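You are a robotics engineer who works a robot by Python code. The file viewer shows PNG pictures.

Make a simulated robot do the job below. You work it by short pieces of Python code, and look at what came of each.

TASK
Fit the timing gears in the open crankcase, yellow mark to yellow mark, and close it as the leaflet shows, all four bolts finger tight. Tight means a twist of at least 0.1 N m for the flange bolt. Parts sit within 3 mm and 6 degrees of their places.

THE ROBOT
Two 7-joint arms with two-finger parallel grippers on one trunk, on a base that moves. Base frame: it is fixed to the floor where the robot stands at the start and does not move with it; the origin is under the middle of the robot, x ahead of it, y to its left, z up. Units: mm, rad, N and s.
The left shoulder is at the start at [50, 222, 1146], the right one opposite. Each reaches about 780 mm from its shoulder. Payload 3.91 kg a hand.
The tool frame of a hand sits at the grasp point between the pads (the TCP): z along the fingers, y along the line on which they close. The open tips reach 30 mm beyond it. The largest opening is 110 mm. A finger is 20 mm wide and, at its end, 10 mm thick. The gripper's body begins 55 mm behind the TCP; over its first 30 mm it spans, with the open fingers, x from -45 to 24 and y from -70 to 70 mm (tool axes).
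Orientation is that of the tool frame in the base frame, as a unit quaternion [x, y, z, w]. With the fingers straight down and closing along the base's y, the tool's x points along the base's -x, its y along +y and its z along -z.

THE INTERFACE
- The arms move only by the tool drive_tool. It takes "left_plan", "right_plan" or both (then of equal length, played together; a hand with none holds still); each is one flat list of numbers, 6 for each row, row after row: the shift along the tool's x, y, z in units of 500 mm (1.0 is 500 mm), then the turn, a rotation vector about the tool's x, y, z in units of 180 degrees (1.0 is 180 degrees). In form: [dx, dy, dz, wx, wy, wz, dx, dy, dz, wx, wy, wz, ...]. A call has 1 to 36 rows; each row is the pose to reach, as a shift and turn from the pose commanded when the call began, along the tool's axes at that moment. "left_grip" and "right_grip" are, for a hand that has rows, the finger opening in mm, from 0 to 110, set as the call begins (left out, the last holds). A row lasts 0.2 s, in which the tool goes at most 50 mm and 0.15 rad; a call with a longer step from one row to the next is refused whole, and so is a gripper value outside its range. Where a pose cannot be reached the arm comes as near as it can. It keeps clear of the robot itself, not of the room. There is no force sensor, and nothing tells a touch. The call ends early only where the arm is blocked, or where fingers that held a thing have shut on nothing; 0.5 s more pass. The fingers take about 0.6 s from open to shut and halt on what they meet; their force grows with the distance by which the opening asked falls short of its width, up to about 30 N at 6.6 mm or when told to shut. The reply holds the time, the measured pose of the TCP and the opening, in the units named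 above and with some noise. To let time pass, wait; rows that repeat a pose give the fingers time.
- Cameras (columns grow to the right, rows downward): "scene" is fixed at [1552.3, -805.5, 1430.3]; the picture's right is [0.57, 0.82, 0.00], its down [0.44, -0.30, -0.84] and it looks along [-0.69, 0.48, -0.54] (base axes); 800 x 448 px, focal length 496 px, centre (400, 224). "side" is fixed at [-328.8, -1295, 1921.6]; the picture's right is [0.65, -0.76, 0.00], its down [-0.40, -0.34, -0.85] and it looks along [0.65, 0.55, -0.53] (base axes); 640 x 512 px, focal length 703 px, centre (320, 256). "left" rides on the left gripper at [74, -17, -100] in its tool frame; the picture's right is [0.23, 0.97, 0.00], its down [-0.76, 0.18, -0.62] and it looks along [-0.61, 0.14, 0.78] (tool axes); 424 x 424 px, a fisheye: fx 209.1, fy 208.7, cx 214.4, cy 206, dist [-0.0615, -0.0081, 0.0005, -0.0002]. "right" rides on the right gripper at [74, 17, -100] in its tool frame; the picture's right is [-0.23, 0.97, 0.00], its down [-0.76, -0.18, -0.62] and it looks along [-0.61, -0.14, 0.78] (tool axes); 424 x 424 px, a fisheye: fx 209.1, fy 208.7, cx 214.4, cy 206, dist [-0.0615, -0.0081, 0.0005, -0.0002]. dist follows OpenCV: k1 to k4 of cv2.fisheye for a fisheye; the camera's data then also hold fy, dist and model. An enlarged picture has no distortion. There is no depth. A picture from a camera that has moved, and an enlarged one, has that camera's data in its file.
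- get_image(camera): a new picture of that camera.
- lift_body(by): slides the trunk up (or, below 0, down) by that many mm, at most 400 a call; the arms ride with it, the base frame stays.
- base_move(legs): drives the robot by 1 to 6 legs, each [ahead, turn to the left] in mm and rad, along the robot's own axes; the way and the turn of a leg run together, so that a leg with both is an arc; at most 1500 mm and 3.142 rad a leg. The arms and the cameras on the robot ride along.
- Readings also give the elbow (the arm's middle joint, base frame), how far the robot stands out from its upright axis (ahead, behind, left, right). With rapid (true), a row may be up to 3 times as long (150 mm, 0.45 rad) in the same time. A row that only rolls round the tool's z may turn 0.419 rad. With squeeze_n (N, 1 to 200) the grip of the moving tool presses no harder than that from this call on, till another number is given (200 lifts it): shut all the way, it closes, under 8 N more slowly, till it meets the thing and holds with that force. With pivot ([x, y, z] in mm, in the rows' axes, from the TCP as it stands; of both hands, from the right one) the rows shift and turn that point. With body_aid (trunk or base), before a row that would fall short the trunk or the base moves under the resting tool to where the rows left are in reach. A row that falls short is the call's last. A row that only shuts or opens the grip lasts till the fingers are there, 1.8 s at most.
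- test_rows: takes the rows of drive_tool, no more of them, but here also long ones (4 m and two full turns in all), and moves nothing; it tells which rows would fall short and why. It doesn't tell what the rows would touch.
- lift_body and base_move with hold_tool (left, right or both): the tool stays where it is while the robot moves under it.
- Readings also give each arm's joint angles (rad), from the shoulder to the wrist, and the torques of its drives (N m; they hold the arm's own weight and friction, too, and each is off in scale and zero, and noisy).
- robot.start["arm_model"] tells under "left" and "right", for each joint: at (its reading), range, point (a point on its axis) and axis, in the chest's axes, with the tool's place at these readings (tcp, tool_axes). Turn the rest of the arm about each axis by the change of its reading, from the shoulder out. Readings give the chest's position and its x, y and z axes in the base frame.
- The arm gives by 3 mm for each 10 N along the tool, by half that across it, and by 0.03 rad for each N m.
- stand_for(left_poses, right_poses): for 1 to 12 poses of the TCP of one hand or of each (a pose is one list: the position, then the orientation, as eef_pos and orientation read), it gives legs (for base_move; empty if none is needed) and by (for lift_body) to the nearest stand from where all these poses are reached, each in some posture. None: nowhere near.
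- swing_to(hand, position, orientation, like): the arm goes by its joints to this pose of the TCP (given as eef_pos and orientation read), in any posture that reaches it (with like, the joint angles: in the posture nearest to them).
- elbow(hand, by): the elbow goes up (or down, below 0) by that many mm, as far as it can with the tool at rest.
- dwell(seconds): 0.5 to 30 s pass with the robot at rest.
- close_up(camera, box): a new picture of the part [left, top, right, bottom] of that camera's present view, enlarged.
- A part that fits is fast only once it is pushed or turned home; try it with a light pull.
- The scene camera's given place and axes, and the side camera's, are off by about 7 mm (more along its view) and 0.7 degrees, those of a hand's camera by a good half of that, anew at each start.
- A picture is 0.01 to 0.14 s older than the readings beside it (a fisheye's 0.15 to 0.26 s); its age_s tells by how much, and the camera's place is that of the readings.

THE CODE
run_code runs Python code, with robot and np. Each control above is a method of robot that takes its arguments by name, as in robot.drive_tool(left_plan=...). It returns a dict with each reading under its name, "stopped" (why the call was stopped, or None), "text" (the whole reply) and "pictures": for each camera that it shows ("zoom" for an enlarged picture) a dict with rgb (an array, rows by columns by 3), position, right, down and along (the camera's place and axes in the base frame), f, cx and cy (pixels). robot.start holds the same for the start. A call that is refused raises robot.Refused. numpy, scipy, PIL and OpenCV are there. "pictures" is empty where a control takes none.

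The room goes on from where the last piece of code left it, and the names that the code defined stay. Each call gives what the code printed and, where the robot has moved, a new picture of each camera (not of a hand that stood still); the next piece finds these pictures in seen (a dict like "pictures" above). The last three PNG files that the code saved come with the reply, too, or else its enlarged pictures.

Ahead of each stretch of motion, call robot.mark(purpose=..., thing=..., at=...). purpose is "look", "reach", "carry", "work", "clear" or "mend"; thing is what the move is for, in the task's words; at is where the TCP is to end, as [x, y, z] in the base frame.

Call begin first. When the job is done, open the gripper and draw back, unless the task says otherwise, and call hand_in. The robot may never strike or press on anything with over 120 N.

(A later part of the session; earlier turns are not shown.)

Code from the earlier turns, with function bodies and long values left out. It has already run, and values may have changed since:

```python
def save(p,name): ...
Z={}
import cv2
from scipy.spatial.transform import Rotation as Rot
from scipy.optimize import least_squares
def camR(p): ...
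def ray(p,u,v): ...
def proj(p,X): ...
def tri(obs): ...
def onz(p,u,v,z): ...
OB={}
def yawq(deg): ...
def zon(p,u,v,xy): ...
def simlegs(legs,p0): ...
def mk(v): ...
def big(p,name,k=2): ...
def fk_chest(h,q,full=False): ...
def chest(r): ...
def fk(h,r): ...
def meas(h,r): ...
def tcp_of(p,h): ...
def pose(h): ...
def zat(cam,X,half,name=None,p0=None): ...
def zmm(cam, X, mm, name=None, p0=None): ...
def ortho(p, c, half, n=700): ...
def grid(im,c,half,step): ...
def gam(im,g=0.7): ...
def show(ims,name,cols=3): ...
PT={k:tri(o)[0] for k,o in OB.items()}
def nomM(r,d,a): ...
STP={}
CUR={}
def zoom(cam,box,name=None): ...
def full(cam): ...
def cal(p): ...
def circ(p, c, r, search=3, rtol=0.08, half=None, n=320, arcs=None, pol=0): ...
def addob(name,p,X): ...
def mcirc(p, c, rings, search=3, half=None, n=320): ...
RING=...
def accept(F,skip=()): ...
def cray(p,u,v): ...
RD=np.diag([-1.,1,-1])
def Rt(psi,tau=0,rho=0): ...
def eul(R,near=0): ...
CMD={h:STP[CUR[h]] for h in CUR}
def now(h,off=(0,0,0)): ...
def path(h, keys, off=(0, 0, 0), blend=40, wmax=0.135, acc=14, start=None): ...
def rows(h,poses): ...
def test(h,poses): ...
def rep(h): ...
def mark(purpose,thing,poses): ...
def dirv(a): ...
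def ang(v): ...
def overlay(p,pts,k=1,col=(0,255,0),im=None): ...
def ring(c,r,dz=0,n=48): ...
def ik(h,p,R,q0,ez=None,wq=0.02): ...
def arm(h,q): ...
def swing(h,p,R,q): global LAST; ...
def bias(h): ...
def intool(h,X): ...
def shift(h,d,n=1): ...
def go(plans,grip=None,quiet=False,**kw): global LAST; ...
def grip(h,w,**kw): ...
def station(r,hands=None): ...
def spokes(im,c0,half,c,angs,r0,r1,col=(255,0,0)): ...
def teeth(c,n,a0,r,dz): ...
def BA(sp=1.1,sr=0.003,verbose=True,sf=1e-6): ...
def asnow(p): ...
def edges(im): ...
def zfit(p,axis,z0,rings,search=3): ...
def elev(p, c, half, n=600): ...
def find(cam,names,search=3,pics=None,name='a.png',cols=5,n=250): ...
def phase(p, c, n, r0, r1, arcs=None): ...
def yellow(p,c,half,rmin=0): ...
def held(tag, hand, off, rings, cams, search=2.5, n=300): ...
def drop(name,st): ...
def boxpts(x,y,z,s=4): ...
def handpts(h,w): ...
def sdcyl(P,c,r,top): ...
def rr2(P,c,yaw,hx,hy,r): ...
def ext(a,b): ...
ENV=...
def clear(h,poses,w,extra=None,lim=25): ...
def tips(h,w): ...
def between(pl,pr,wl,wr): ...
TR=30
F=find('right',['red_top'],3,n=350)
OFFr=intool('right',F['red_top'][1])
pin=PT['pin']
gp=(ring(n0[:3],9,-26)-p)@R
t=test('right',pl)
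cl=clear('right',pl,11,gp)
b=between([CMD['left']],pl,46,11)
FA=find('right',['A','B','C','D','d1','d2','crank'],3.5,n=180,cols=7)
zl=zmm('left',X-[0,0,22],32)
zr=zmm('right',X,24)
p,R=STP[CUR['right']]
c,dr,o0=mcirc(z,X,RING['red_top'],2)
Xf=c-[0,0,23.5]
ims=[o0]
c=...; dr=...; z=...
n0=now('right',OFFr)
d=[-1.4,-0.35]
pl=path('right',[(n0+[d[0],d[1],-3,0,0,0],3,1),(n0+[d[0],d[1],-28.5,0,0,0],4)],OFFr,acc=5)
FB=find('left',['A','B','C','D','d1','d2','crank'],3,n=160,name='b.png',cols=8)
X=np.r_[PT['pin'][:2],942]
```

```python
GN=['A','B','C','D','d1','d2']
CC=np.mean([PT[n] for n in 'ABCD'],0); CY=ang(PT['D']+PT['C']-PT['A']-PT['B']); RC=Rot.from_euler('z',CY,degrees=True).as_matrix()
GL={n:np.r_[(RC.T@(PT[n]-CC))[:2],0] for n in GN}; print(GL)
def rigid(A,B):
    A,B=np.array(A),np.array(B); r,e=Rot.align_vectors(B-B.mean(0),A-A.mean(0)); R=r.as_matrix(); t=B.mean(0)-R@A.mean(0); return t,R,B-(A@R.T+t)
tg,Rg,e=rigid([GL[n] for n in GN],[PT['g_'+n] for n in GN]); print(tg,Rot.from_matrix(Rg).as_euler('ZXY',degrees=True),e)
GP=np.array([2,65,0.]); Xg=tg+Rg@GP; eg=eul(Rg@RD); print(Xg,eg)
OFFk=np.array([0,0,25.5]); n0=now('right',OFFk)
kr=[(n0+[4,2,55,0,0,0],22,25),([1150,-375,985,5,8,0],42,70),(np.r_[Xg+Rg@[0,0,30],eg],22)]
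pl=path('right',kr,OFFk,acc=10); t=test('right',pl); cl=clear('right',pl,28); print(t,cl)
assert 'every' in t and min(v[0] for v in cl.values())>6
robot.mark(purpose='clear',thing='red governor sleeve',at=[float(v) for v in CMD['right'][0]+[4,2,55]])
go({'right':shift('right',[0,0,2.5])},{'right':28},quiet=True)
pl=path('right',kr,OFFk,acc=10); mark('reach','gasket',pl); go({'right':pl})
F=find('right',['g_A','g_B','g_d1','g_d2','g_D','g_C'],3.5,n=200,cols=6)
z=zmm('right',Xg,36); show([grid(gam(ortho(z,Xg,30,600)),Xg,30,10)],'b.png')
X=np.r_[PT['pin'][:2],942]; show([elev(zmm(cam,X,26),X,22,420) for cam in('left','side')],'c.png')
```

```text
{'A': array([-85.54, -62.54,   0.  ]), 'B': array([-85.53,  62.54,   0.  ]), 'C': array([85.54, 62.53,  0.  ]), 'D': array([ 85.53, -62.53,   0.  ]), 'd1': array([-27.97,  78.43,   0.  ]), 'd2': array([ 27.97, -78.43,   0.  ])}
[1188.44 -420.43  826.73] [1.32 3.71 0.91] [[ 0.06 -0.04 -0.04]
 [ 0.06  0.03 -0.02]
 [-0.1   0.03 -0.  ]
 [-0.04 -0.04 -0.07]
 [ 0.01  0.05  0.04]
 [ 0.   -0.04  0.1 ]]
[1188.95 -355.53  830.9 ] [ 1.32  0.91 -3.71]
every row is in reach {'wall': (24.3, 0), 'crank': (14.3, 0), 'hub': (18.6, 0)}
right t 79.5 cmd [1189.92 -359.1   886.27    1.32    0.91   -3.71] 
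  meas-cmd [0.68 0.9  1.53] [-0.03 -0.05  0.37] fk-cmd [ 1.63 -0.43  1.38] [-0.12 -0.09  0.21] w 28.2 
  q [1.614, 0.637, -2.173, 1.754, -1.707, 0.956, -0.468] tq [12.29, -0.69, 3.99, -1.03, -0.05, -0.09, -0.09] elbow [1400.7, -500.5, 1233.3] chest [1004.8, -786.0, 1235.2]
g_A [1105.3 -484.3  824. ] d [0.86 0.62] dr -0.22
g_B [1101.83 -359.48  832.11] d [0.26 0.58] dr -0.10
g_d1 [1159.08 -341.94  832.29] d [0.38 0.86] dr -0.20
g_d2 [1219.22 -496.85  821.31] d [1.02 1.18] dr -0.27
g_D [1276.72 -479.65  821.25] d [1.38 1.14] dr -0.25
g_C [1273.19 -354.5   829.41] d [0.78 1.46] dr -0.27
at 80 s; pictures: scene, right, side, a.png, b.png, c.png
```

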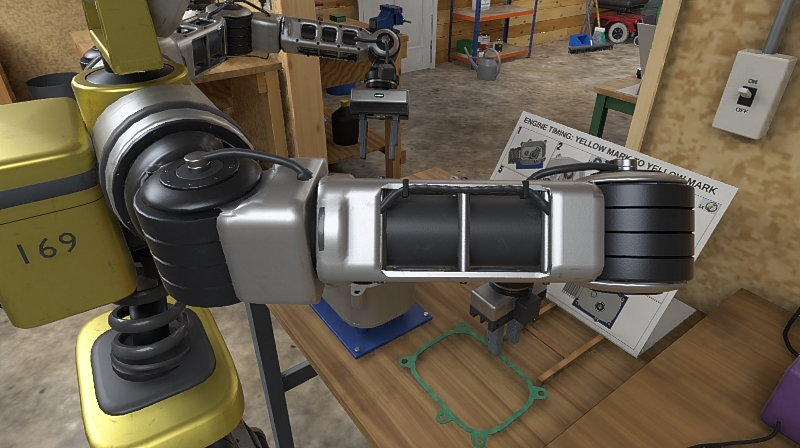

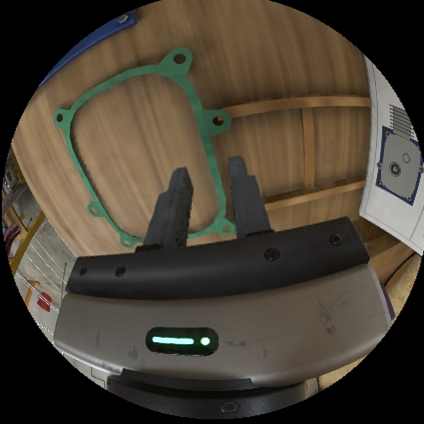

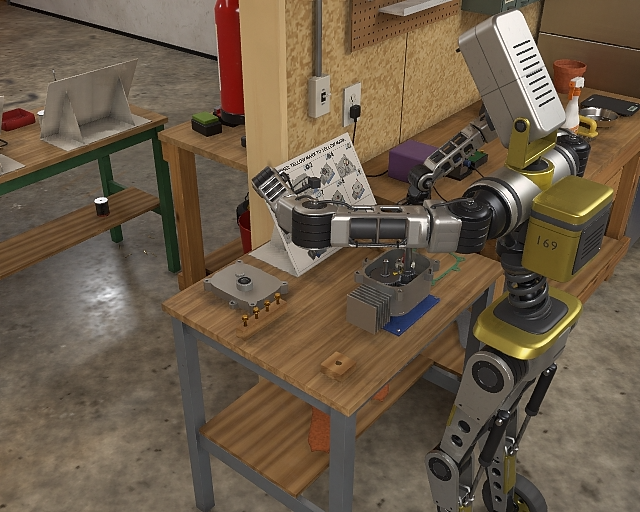

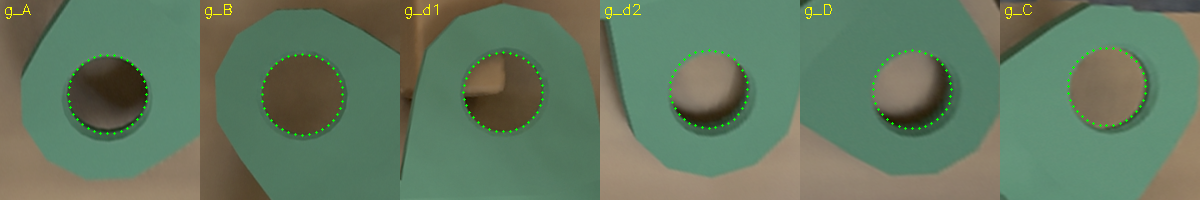

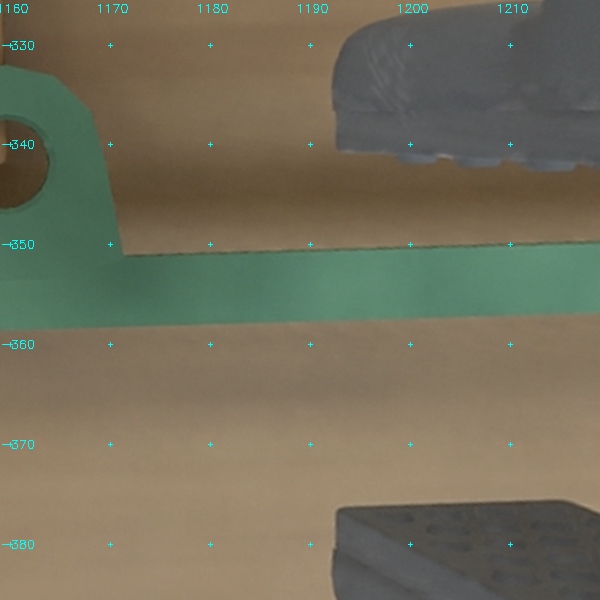

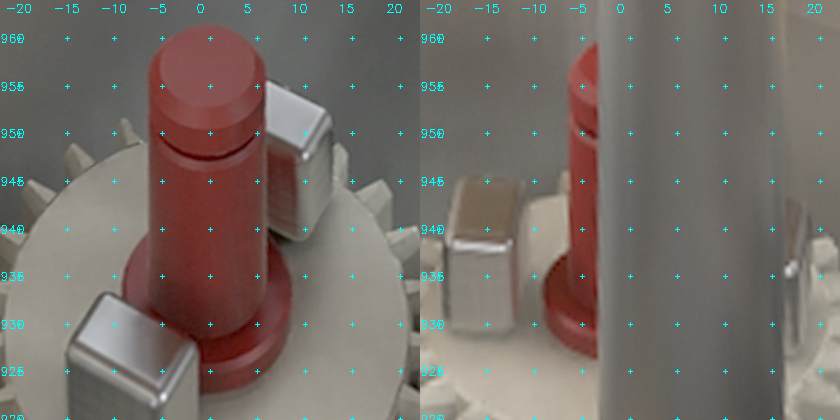

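```python
accept(F); BA(verbose=False)
tg,Rg,e=rigid([GL[n] for n in GN],[PT['g_'+n] for n in GN]); GP=np.array([2,65.2,0.]); Xg=tg+Rg@GP; eg=eul(Rg@RD); b=bias('right'); print(Xg,eg,b,eul(STP[CUR['right']][1]))
OFFk=np.array([0,0,26.2])
pl=path('right',[(np.r_[Xg-b-[0,.6,0],eg-[0.1,0,0]],12)],OFFk,acc=7); mark('reach','gasket',pl); go({'right':pl})
F=find('right',['g_A','g_B','g_d1','g_d2'],3.5,n=200,cols=6); accept(F); BA(verbose=False)
tg,Rg,e=rigid([GL[n] for n in GN],[PT['g_'+n] for n in GN]); Xg=tg+Rg@GP; print(intool('right',Xg),eul(Rg@RD),eul(STP[CUR['right']][1]))
zs=zmm('scene',Xg,24); show([overlay(zs,tips('right',28.2),1.4)],'c.png')
```

```text
cost 56.5 n 252 f% [-0.  0. -0. -0.] AD 171.07 AB 125.08 worst [(('tool', 'scene', ('left', -1)), 1.46), (('tool', 'side', ('right', 4)), 1.17), (('g_A', 'side', None), 0.91), (('tool', 'scene', ('left', -1)), 0.83), (('tool', 'scene', ('right', -1)), 0.75)]
[1188.96 -355.23  830.98] [ 1.34  0.91 -3.72] [0.43 0.02 1.21] [ 1.46  0.93 -3.62]
right t 81.1 cmd [1188.98 -357.55  855.9     1.24    0.91   -3.72] 
  meas-cmd [0.42 1.25 0.4 ] [-0.16 -0.04 -0.01] fk-cmd [ 0.91 -0.71 -0.41] [-0.2  -0.11 -0.14] w 28.2 
  q [1.536, 0.599, -2.182, 1.682, -1.747, 0.908, -0.457] tq [12.54, 0.52, 4.16, -0.17, -0.06, 0.07, -0.05] elbow [1391.8, -494.3, 1214.5] chest [1004.8, -786.0, 1235.2]
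g_A [1103.37 -485.57  824.05] d [-1.1  -0.74] dr -0.22
g_B [1101.2  -358.97  832.17] d [-0.38  1.02] dr -0.05
g_d1 [1159.26 -341.8   832.38] d [0.54 0.94] dr -0.15
g_d2 [1218.25 -498.87  821.27] d [-0.02 -0.98] dr -0.27
cost 59.5 n 256 f% [-0.  0. -0. -0.] AD 171.03 AB 125.06 worst [(('tool', 'scene', ('left', -1)), 1.44), (('tool', 'side', ('right', 4)), 1.16), (('g_A', 'side', None), 0.91), (('tool', 'scene', ('left', -1)), 0.82), (('tool', 'scene', ('right', -1)), 0.77)]
[ 0.17  0.31 23.89] [ 1.34  0.92 -3.74] [ 1.54  0.75 -3.56]
at 81 s; pictures: scene, right, side, a.png, c.png
```

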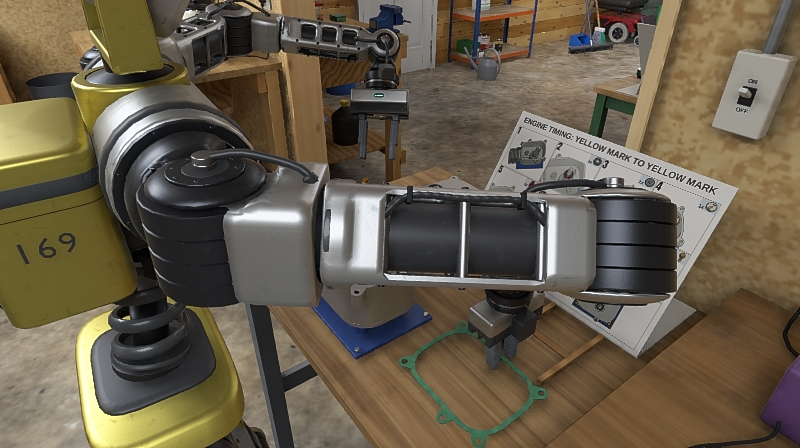

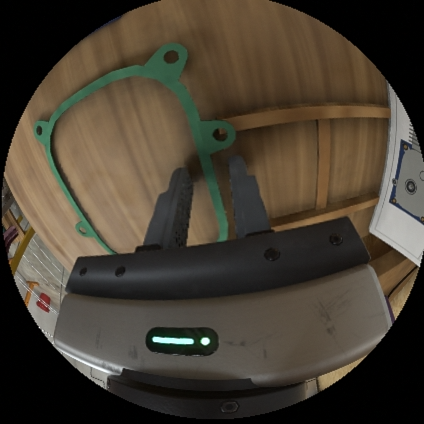

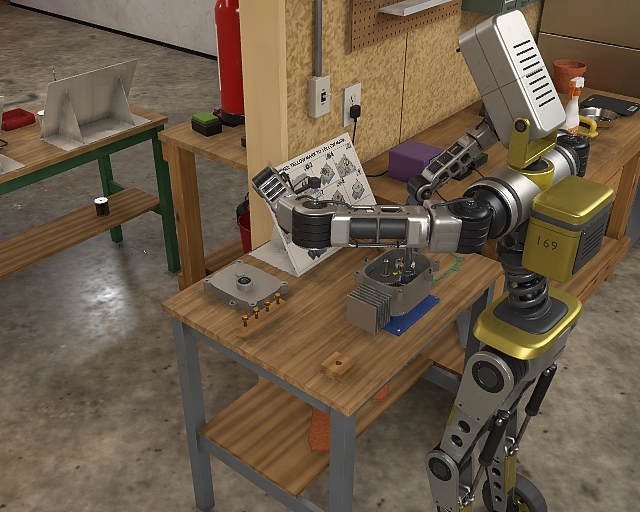

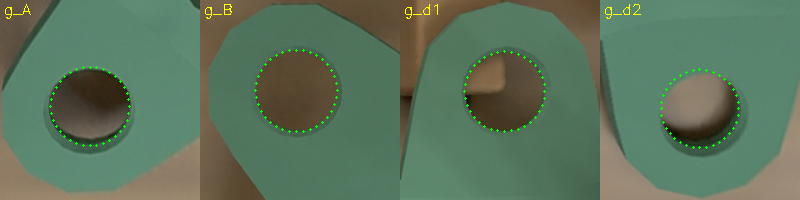

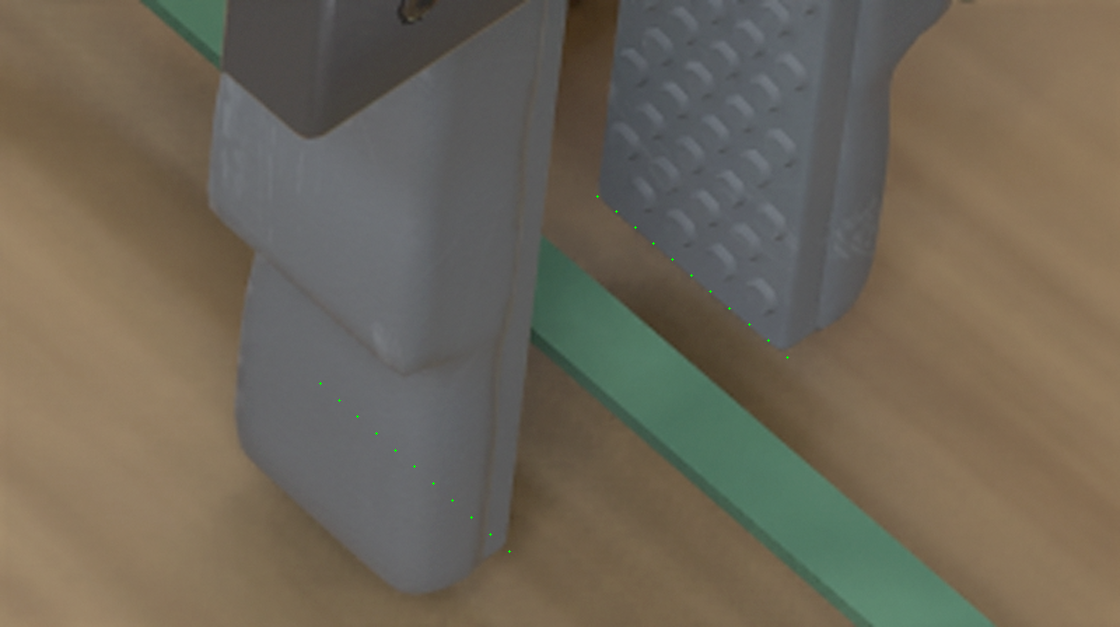

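```python
go({'right':shift('right',[0,0.2,1.8])},quiet=True)
grip('right',0,squeeze_n=20)
F=find('right',['g_A','g_B','g_d1','g_d2'],3.5,n=200,cols=6)
def pnp(obs,L,t0,R0,wprior=None):
    # obs: (name,picture,point); pose of a rigid part with local points L
    rs=[(L[n],)+ray(cal(p),*proj(cal(p),X)) for n,p,X in obs]
    def f(x):
        R=Rot.from_rotvec(x[3:]/100).as_matrix()@R0; o=[np.cross(t0+x[:3]+R@l-o,d) for l,o,d in rs]; return np.r_[np.concatenate(o),x*0.01]
    s=least_squares(f,np.zeros(6),loss='soft_l1',f_scale=0.3); return t0+s.x[:3],Rot.from_rotvec(s.x[3:]/100).as_matrix()@R0,np.linalg.norm(s.fun[:-6].reshape(-1,3),axis=1)
t1,R1,e=pnp([(n[2:],*v) for n,v in F.items()],GL,tg,Rg); p,R=STP[CUR['right']]
GT=(R.T@(t1-p),R.T@R1); print(intool('right',t1+R1@GP),Rot.from_matrix(RD@GT[1]).as_rotvec(degrees=True),e)
zs=zmm('scene',Xg,24); show([overlay(zs,tips('right',7),1.4)],'c.png')
```

```text
right t 83.2 cmd [1188.98 -357.35  857.7     1.24    0.91   -3.72] 
  meas-cmd [ 0.52  0.35 -0.4 ] [-0.16 -0.03 -0.12] fk-cmd [ 0.93 -0.38  0.26] [-0.14 -0.05 -0.12] w 6.0 
  q [1.541, 0.602, -2.18, 1.686, -1.744, 0.911, -0.459] tq [12.23, -0.25, 4.06, -0.8, -0.06, -0.03, -0.03] elbow [1389.4, -489.3, 1216.9] chest [1004.8, -786.0, 1235.2]
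g_A [1104.18 -486.68  824.16] d [-0.26 -1.9 ] dr 0.13
g_B [1101.3  -360.45  832.26] d [-0.26 -0.5 ] dr -0.08
g_d1 [1158.82 -343.07  832.51] d [ 0.1  -0.38] dr -0.20
g_d2 [1218.67 -499.57  821.31] d [ 0.46 -1.74] dr 0.00
[ 0.18 -0.24 25.71] [-0.07  0.29  0.14] [0.13 0.04 0.06 0.1 ]
at 83 s; pictures: scene, right, side, a.png, c.png
```

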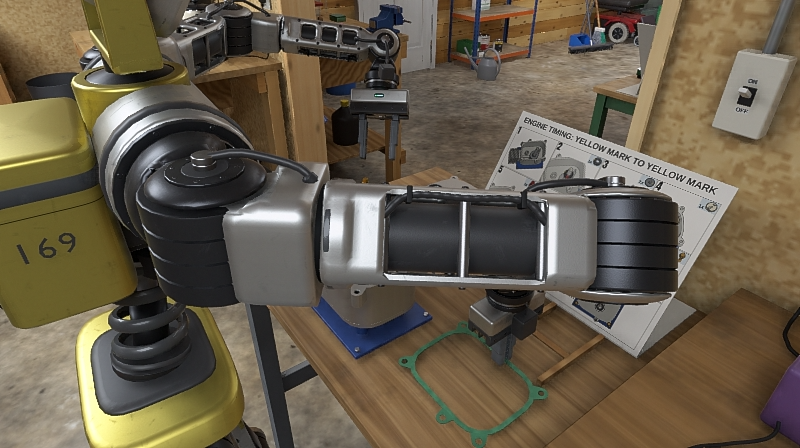

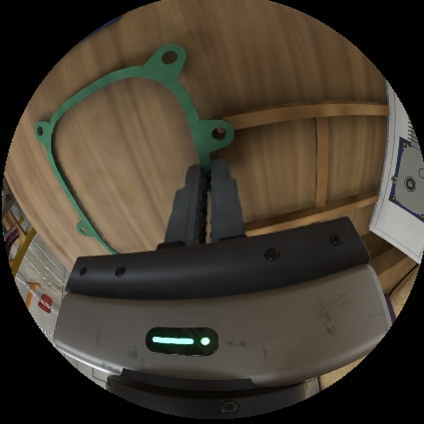

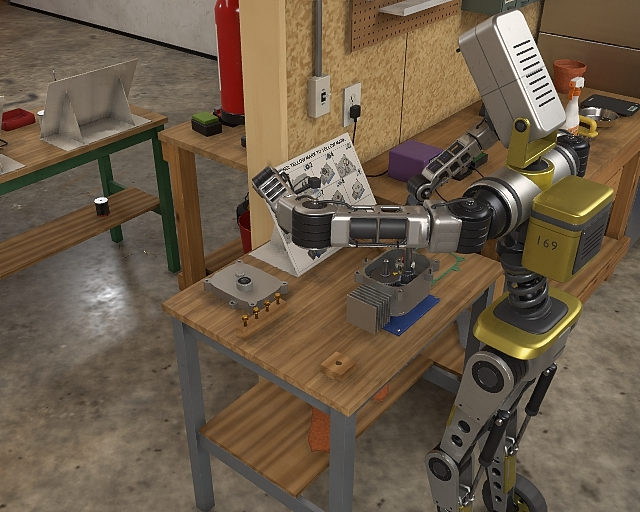

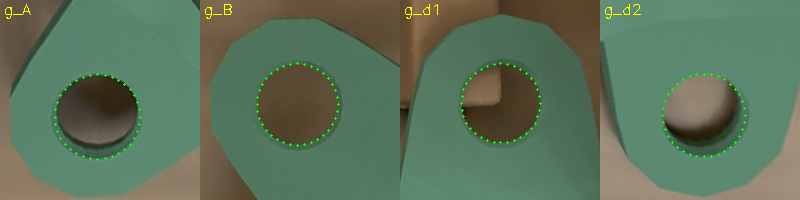

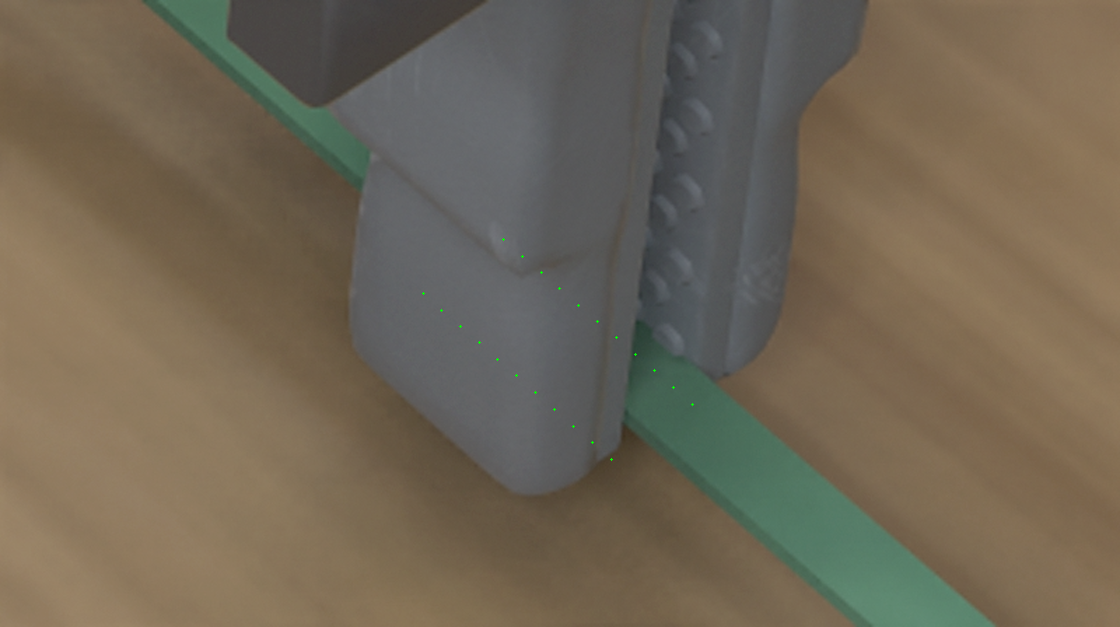

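```python
OFFk=np.array([0.2,0,25.7]); n0=now('right',OFFk)
pl=path('right',[(np.r_[n0[:3]+[0,-3,60],1.4,0,0],15)],OFFk,acc=6); mark('carry','gasket',pl); go({'right':pl})
def partfit(hand,T,L,rings,spec,search=3.5,name='a.png',cols=6,n=200):
    p,R=STP[CUR[hand]]; t0,R0=p+R@T[0],R@T[1]; obs=[];ims=[]
    for cam,names in spec.items():
        p0=full(cam)
        for k in names:
            X=t0+R0@L[k]
            try: z=zmm(cam,X,max(max(g[0] for g in rings[k])+search+6,np.linalg.norm(X-p0['position'])*0.07 if cam in CUR else 0),p0=p0)
            except robot.Refused: print(cam,k,'not in view'); continue
            c,dr,o=mcirc(z,X,rings[k],search,n=n); cv2.putText(o,'%d %s %s'%(len(obs),cam,k),(3,14),0,.5,(255,255,0)); ims.append(o); obs.append((k,z,c))
    show(ims,name,cols); return obs,t0,R0
GR={n:[(4.5,0)] for n in GN}
obs,t0,R0=partfit('right',GT,GL,GR,{'right':['A','B','d1','d2'],'scene':['A','C','D','d2'],'left':['A','B','C','D']})
t1,R1,e=pnp(obs,GL,t0,R0); print(t1,Rot.from_matrix(R1).as_euler('ZXY',degrees=True),e,intool('right',t1+R1@GP))
```

```text
right t 85.1 cmd [1188.54 -358.69  917.77    1.4     0.     -0.  ] 
  meas-cmd [0.66 0.59 0.33] [ 0.35 -0.11  0.2 ] fk-cmd [0.02 1.34 1.13] [0.42 0.01 0.21] w 6.0 
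  q [1.663, 0.637, -2.129, 1.754, -1.595, 1.059, -0.527] tq [12.03, -1.02, 4.13, -1.26, -0.04, -0.07, 0.01] elbow [1400.2, -497.4, 1250.4] chest [1004.4, -784.2, 1236.9]
[1189.06 -424.26  890.76] [1.7  0.32 0.13] [0.19 0.74 0.93 0.54 0.17 0.56 0.37 0.27 1.17 0.98 2.95 3.84] [ 0.16 -1.09 26.98]
at 85 s; pictures: scene, right, side, a.png
```

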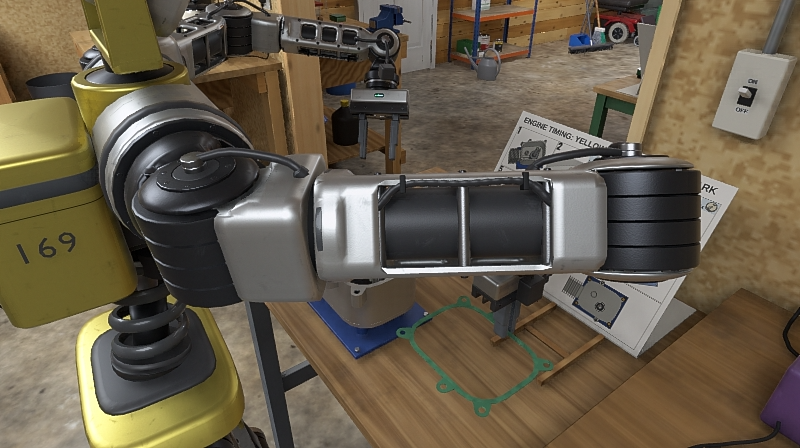

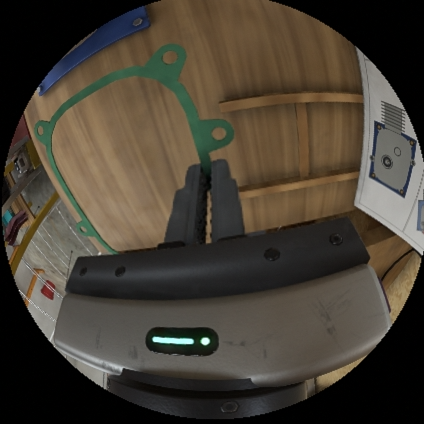

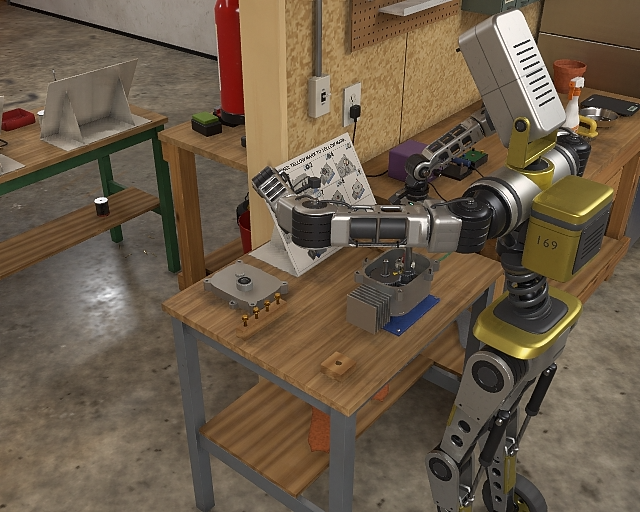

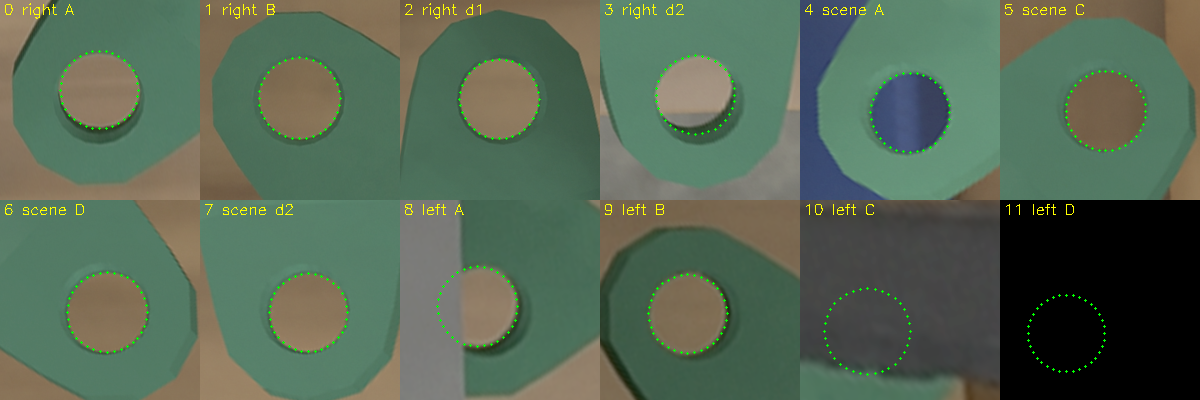

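```python
Xt=CC+RC@GP; n0=now('right',OFFk)
th=np.linspace(0,2*np.pi,160); outl=np.c_[np.sign(np.cos(th))*46.5+45.5*np.cos(th),np.sign(np.sin(th))*23+45.5*np.sin(th),0*th]
outl=np.vstack([outl]+[ring(GL[n],10) for n in GN]+[[[s*92,y,0] for y in np.linspace(-23,23,10)] for s in(-1,1)]+[[[x,s*61.5,0] for x in np.linspace(-46,46,20)] for s in(-1,1)]); gp=GT[0]+outl@GT[1].T
pl=path('right',[([n0[0]-10,n0[1]-4,1048,1.4,0,0],32,70),([Xt[0],Xt[1],1048,1.4,0,0],36,26),([Xt[0],Xt[1]-.5,965,1.4,0,0.2],18)],OFFk,acc=8)
t=test('right',pl); cl=clear('right',pl,7,gp); b=between([CMD['left']],pl,46,7); print(len(pl),t,cl,b.min())
assert 'every' in t and min(v[0] for v in cl.values())>8 and b.min()>20
mark('carry','gasket',pl); go({'right':pl})
FA=find('right',['A','B','d1','d2','crank'],3.5,n=200,cols=7,name='b.png')
FB=find('left',['A','B','C','D','d1','d2','crank'],3,n=180,name='c.png',cols=8)
```

```text
18 every row is in reach {'crank': (21.4, 17), 'wall': (15.7, 17), 'lugs': (18.2, 17), 'dowels': (10.5, 17)} 43.0
right t 88.9 cmd [ 953.42 -403.95  990.7     1.4    -0.      0.2 ] 
  meas-cmd [0.38 0.15 0.1 ] [ 0.09 -0.23  0.09] fk-cmd [ 1.32  1.19 -0.18] [-0.01 -0.17  0.22] w 6.0 
  q [1.784, -0.005, -1.979, 1.587, -1.342, 1.171, -0.131] tq [12.47, 1.04, 4.39, -1.91, -0.06, -0.06, -0.01] elbow [1216.0, -450.0, 1289.2] chest [1004.3, -784.3, 1234.2]
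A [ 868.28 -531.68  944.55] d [-1.22  2.02] dr 0.00
B [ 865.01 -408.95  944.56] d [-0.82 -0.26] dr -0.27
d1 [ 925.4  -394.03  955.41] d [ 2.5 -2.9] dr -0.02
d2 [ 986.09 -542.67  955.4 ] d [2.7  3.58] dr -0.12
crank [ 965.83 -485.66 1024.55] d [-3.38  1.82] dr 0.27
A [ 869.3  -535.02  944.55] d [-0.2  -1.32] dr -0.07
B [ 865.83 -409.73  944.56] d [ 0.   -1.04] dr -0.07
C [1037.2  -404.97  944.59] d [ 0.4  -1.28] dr -0.08
D [1037.3  -531.88  944.59] d [-3.16 -3.2 ] dr -0.03
d1 [ 923.02 -392.21  955.41] d [ 0.12 -1.08] dr -0.08
d2 [ 980.31 -547.97  955.4 ] d [-3.08 -1.72] dr -0.27
crank [ 966.57 -486.24 1024.55] d [-2.64  1.24] dr -0.05
at 89 s; pictures: scene, right, side, b.png, c.png
```

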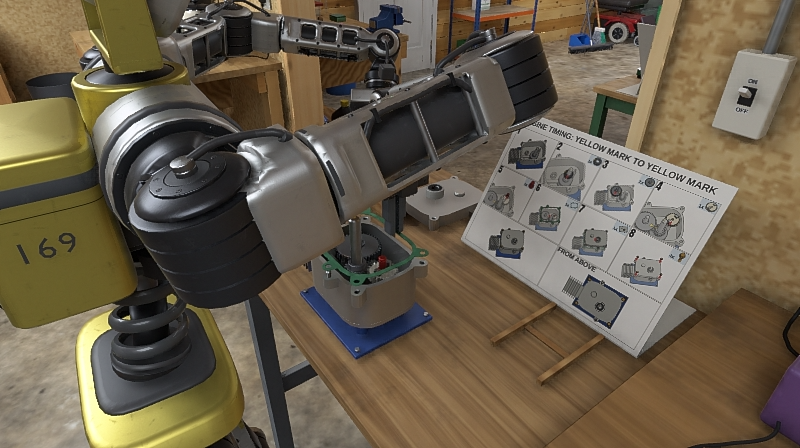

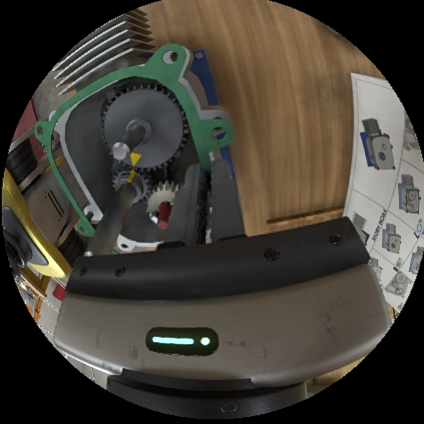

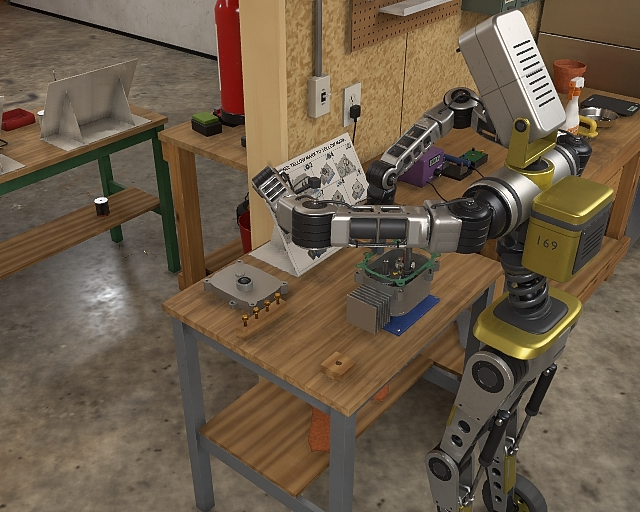

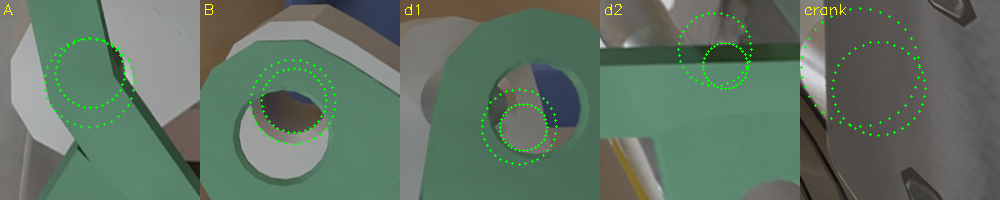

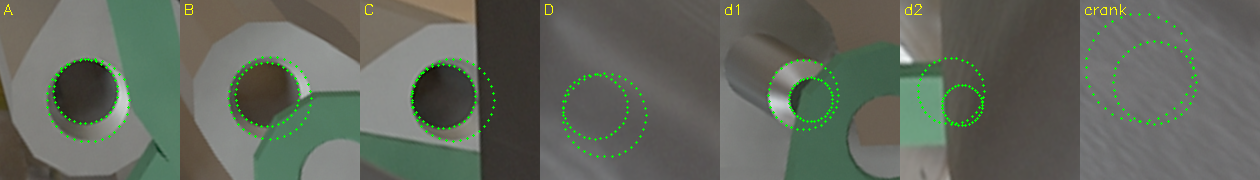

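```python
accept(FB,skip=['D','d2','crank']); BA(verbose=False)
obs,t0,R0=partfit('right',GT,GL,GR,{'scene':['C','D','d2','B'],'side':['A','B','D','d1','d2'],'left':['A','B','d1']})
t1,R1,e=pnp(obs,GL,t0,R0); print(t1,Rot.from_matrix(R1).as_euler('ZXY',degrees=True),e)
for n in('d1','d2'): print(n,t1+R1@GL[n]-PT[n])
show([elev(zmm(cam,PT[n]+[0,0,4],24),PT[n]+[0,0,4],16,310) for cam,n in(('scene','d2'),('side','d2'),('side','d1'),('left','d1'))],'b.png',4)
```

```text
cost 59.8 n 260 f% [-0.  0. -0. -0.] AD 171.04 AB 125.06 worst [(('tool', 'scene', ('left', -1)), 1.41), (('tool', 'side', ('right', 4)), 1.15), (('g_A', 'side', None), 0.91), (('tool', 'scene', ('left', -1)), 0.82), (('tool', 'scene', ('right', -1)), 0.74)]
[ 954.72 -469.11  965.34] [1.68 0.02 0.13] [0.19 0.24 0.17 0.28 0.3  0.41 0.31 0.42 0.2  1.23 0.51 0.83]
d1 [ 1.57 -0.37 10.01]
d2 [ 1.58 -0.41  9.82]
at 89 s; pictures: a.png, b.png
```

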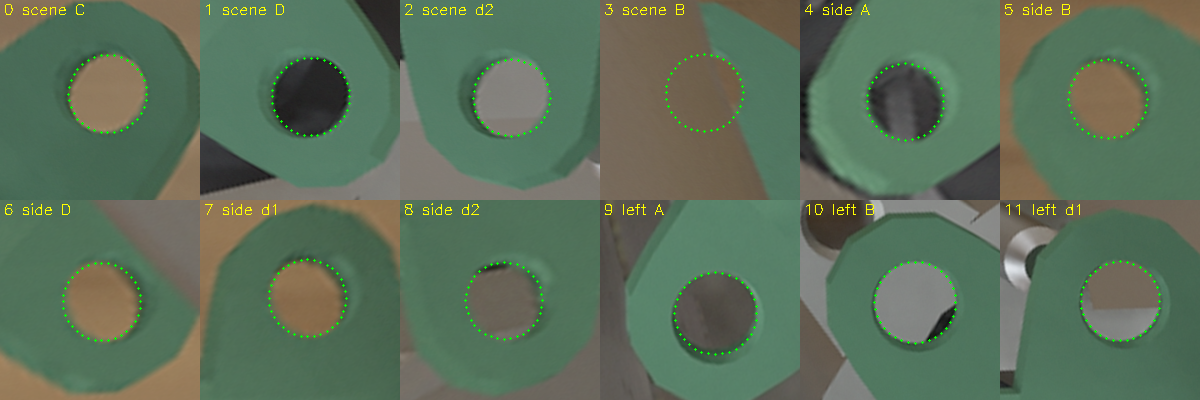

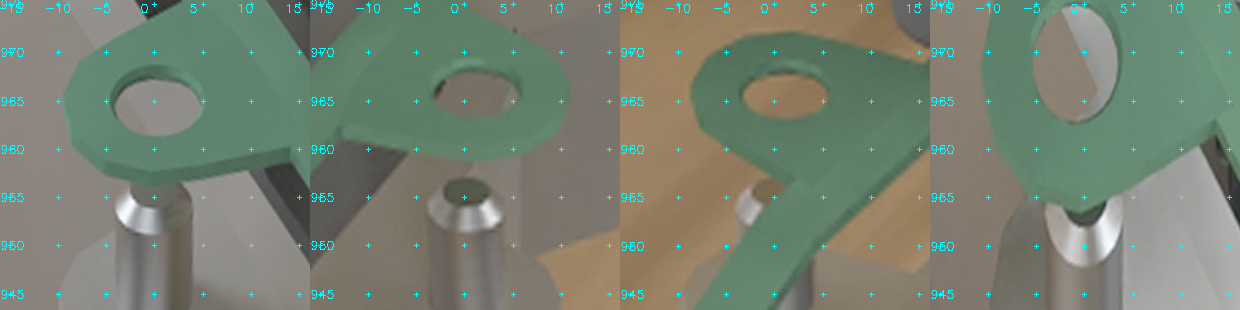

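```python
n0=now('right',OFFk); d=[-1.45,0.4]
pl=path('right',[(n0+[d[0],d[1],-4,0,0,0],3,1),(n0+[d[0],d[1],-15.6,0,0,0],3)],OFFk,acc=4)
mark('carry','gasket',pl); go({'right':pl})
show([elev(zmm(cam,PT[n]+[0,0,-4],24),PT[n]+[0,0,-4],16,310) for cam,n in(('scene','d2'),('side','d2'),('side','d1'),('left','d1'))],'b.png',4)
obs,t0,R0=partfit('right',GT,GL,GR,{'scene':['C','D'],'side':['A','B','D']})
t1,R1,e=pnp(obs,GL,t0,R0); print(t1,Rot.from_matrix(R1).as_euler('ZXY',degrees=True),e,CC)
```

```text
right t 90.5 cmd [ 951.97 -403.55  975.1     1.4    -0.      0.2 ] 
  meas-cmd [1.43 0.75 0.  ] [-0.14 -0.23  0.2 ] fk-cmd [ 0.74  1.38 -0.58] [-0.2  -0.38  0.2 ] w 6.0 
  q [1.752, -0.024, -2.0, 1.562, -1.361, 1.154, -0.131] tq [12.44, -0.13, 4.85, -2.37, -0.08, -0.41, 0.01] elbow [1211.2, -448.7, 1280.1] chest [1004.5, -784.1, 1234.1]
[ 952.98 -468.49  948.81] [1.6  0.19 0.37] [0.12 0.16 0.08 0.12 0.35] [ 953.12 -468.78  944.47]
at 91 s; pictures: scene, right, side, b.png, a.png
```

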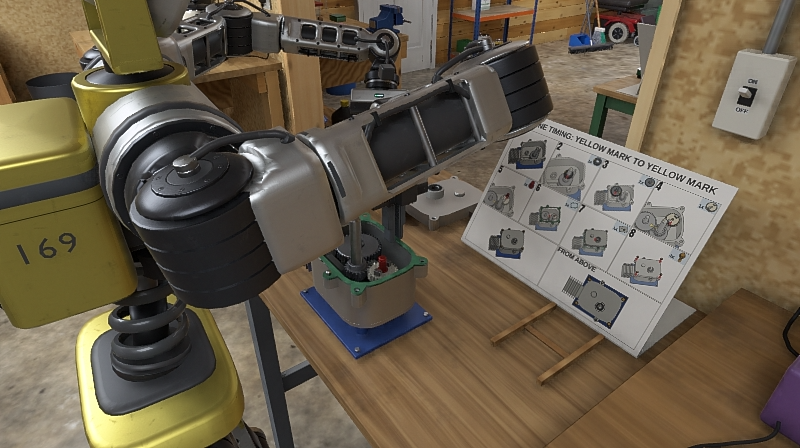

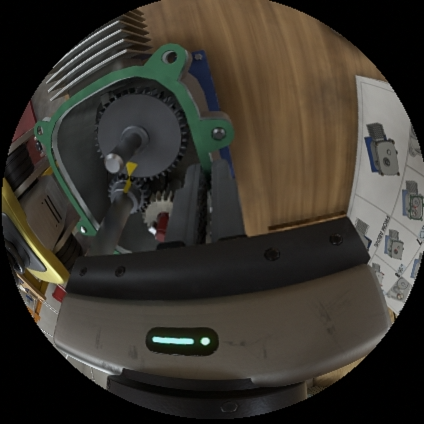

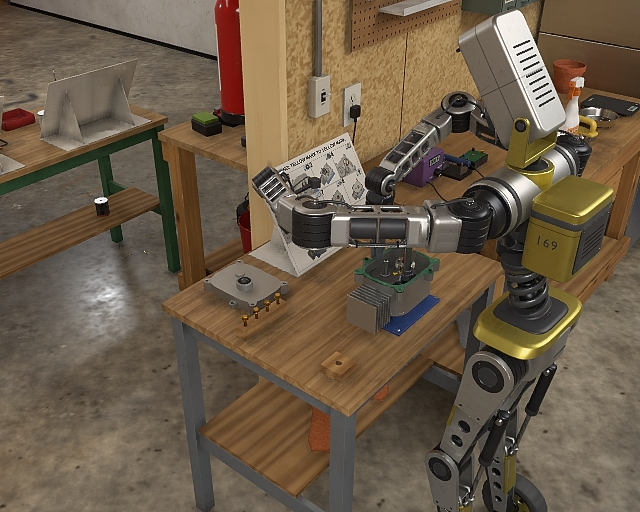

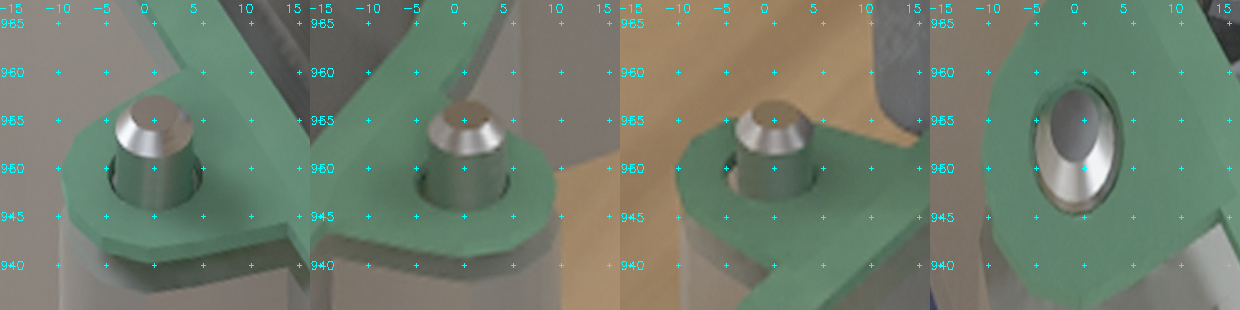

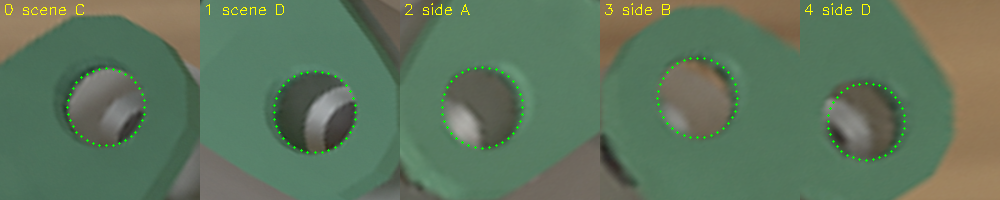

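```python
TC=-20; OFFv=np.array([10,0,30.])+Rt(0,TC).T@np.array([5,0,18]); cb=PT['cov_boss']; print(cb,OFFv)
ENV.pop('red'); n0=now('right')
kr=[(n0+[0,3,55,0,0,0],22,25),([1100,-410,1045,1,20,0],42,60),([1210,-450,1030,0,42,0],42)]
kl=[(np.r_[cb+[8,-25,85],122,TC+4],42,45),(np.r_[cb+[0,0,40],120,TC],20)]
plr=path('right',kr,acc=10); pll=path('left',kl,OFFv,acc=10)
c1,c2=clear('left',pll,56),clear('right',plr,22); b=between(pll,plr,56,22); t1,t2=test('left',pll),test('right',plr); print(c1,c2,b.min(),t1,t2)
k=PT['crank']
pl2=path('left',kl+[(np.r_[cb,120,TC],42),(np.r_[cb+[0,-10,90],120,TC],42),([810,-330,1095,150,TC],42),(np.r_[k[:2],1095,210,TC],42),(np.r_[k[:2],993,210,TC],42)],OFFv,blend=3,acc=40); print(test('left',pl2),clear('left',pl2,56))
```

```text
[ 730.48 -134.52  868.05] [-0.85  0.   14.8 ]
{'cover': (22.3, 11)} {'wall': (8.5, 0), 'crank': (11.4, 0), 'lugs': (9.2, 0), 'dowels': (14.8, 0)} 51.0 every row is in reach every row is in reach
left hand would fall short: row 19, 20, 21, 22, 23, 24, 25, 26, 27, 28, 29, 30 (row 19: the arm would meet the other arm; short by 25.0 mm and 0.052 rad; the last pose is in reach with the trunk moved by -200.0 mm; with body_aid the robot looks for a place from which the rows are in reach) {'cover': (6.5, 10), 'crank': (18.4, 28), 'camshaft': (15.1, 29)}
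at 91 s; pictures: scene, side
```

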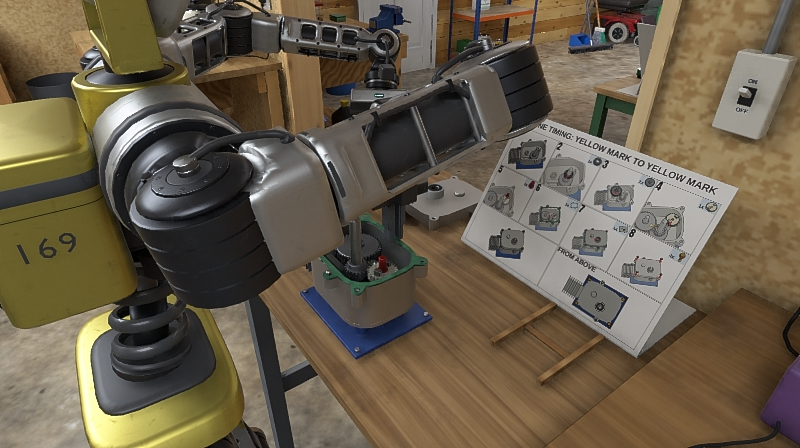

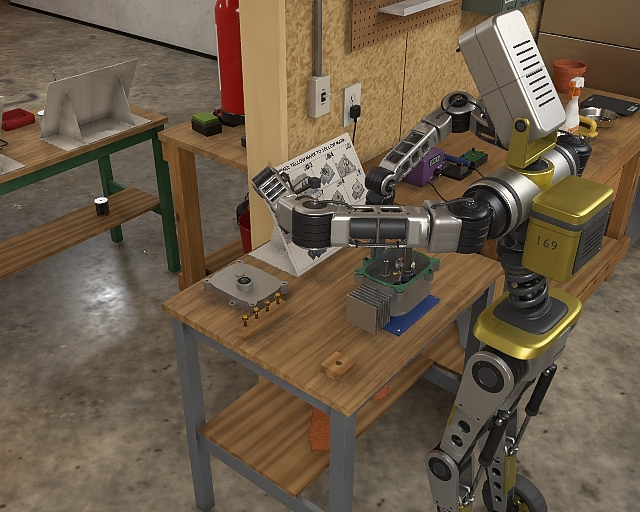

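```python
robot.mark(purpose='clear',thing='gasket',at=[1210,-450,1030])
grip('right',22,squeeze_n=200,quiet=True)
mark('reach','crankcase cover',pll); go({'left':pll,'right':plr},{'left':56})
show([elev(zmm(cam,np.r_[PT[n][:2],947],24),np.r_[PT[n][:2],947],16,300) for cam,n in(('side','A'),('side','B'),('side','d2'),('side','d1'),('right','C'),('right','D'),('right','d2'),('right','d1'))],'b.png',4)
F=find('left',['cov_boss','cov_h1','cov_h2','cov_h3','cov_cap'],3.5,n=240)
z=zmm('right',CC,110); show([gam(ortho(z,np.r_[CC[:2],935],105,800))],'c.png')
```

```text
left t 94.0 cmd [ 733.41 -139.59  921.66  120.    -20.     -0.  ] 
  meas-cmd [ 0.59  0.59 -0.96] [ 0.32  0.05 -0.03] fk-cmd [ 0.19  2.7  -0.29] [ 0.34 -0.02 -0.02] w 55.9 
  q [1.477, 0.454, -1.958, 0.85, -1.676, 1.0, -2.063] tq [14.58, 0.66, 2.69, -0.02, -0.51, -0.19, -0.17] elbow [679.2, -450.5, 1202.2] chest [1004.3, -784.2, 1234.4]
right t 94.0 cmd [1210. -450. 1030.    0.   42.   -0.] 
  meas-cmd [0.4 0.4 1.1] [ 0.04 -0.16  0.11] fk-cmd [1.19 1.46 0.25] [ 0.11 -0.22 -0.  ] w 22.1 
  q [1.632, 1.351, -1.868, 2.131, -1.037, 0.923, -1.098] tq [7.53, -1.14, 4.19, -0.2, 0.29, -0.22, -0.03] elbow [1515.6, -668.1, 1232.3] chest [1004.3, -784.2, 1234.4]
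cov_boss [ 732.1  -136.34  868.05] d [ 1.62 -1.82] dr 0.00
cov_h1 [ 690.98 -206.66  847.59] d [ 1.9 -1.1] dr 0.00
cov_h2 [ 814.91 -203.32  847.57] d [ 0.74 -1.26] dr -0.02
cov_h3 [686.02 -36.58 847.59] d [ 1.98 -2.1 ] dr -0.05
cov_cap [763.43 -84.61 856.15] d [ 1.18 -1.62] dr 0.05
at 94 s; pictures: scene, right, left, side, b.png, a.png, c.png
```

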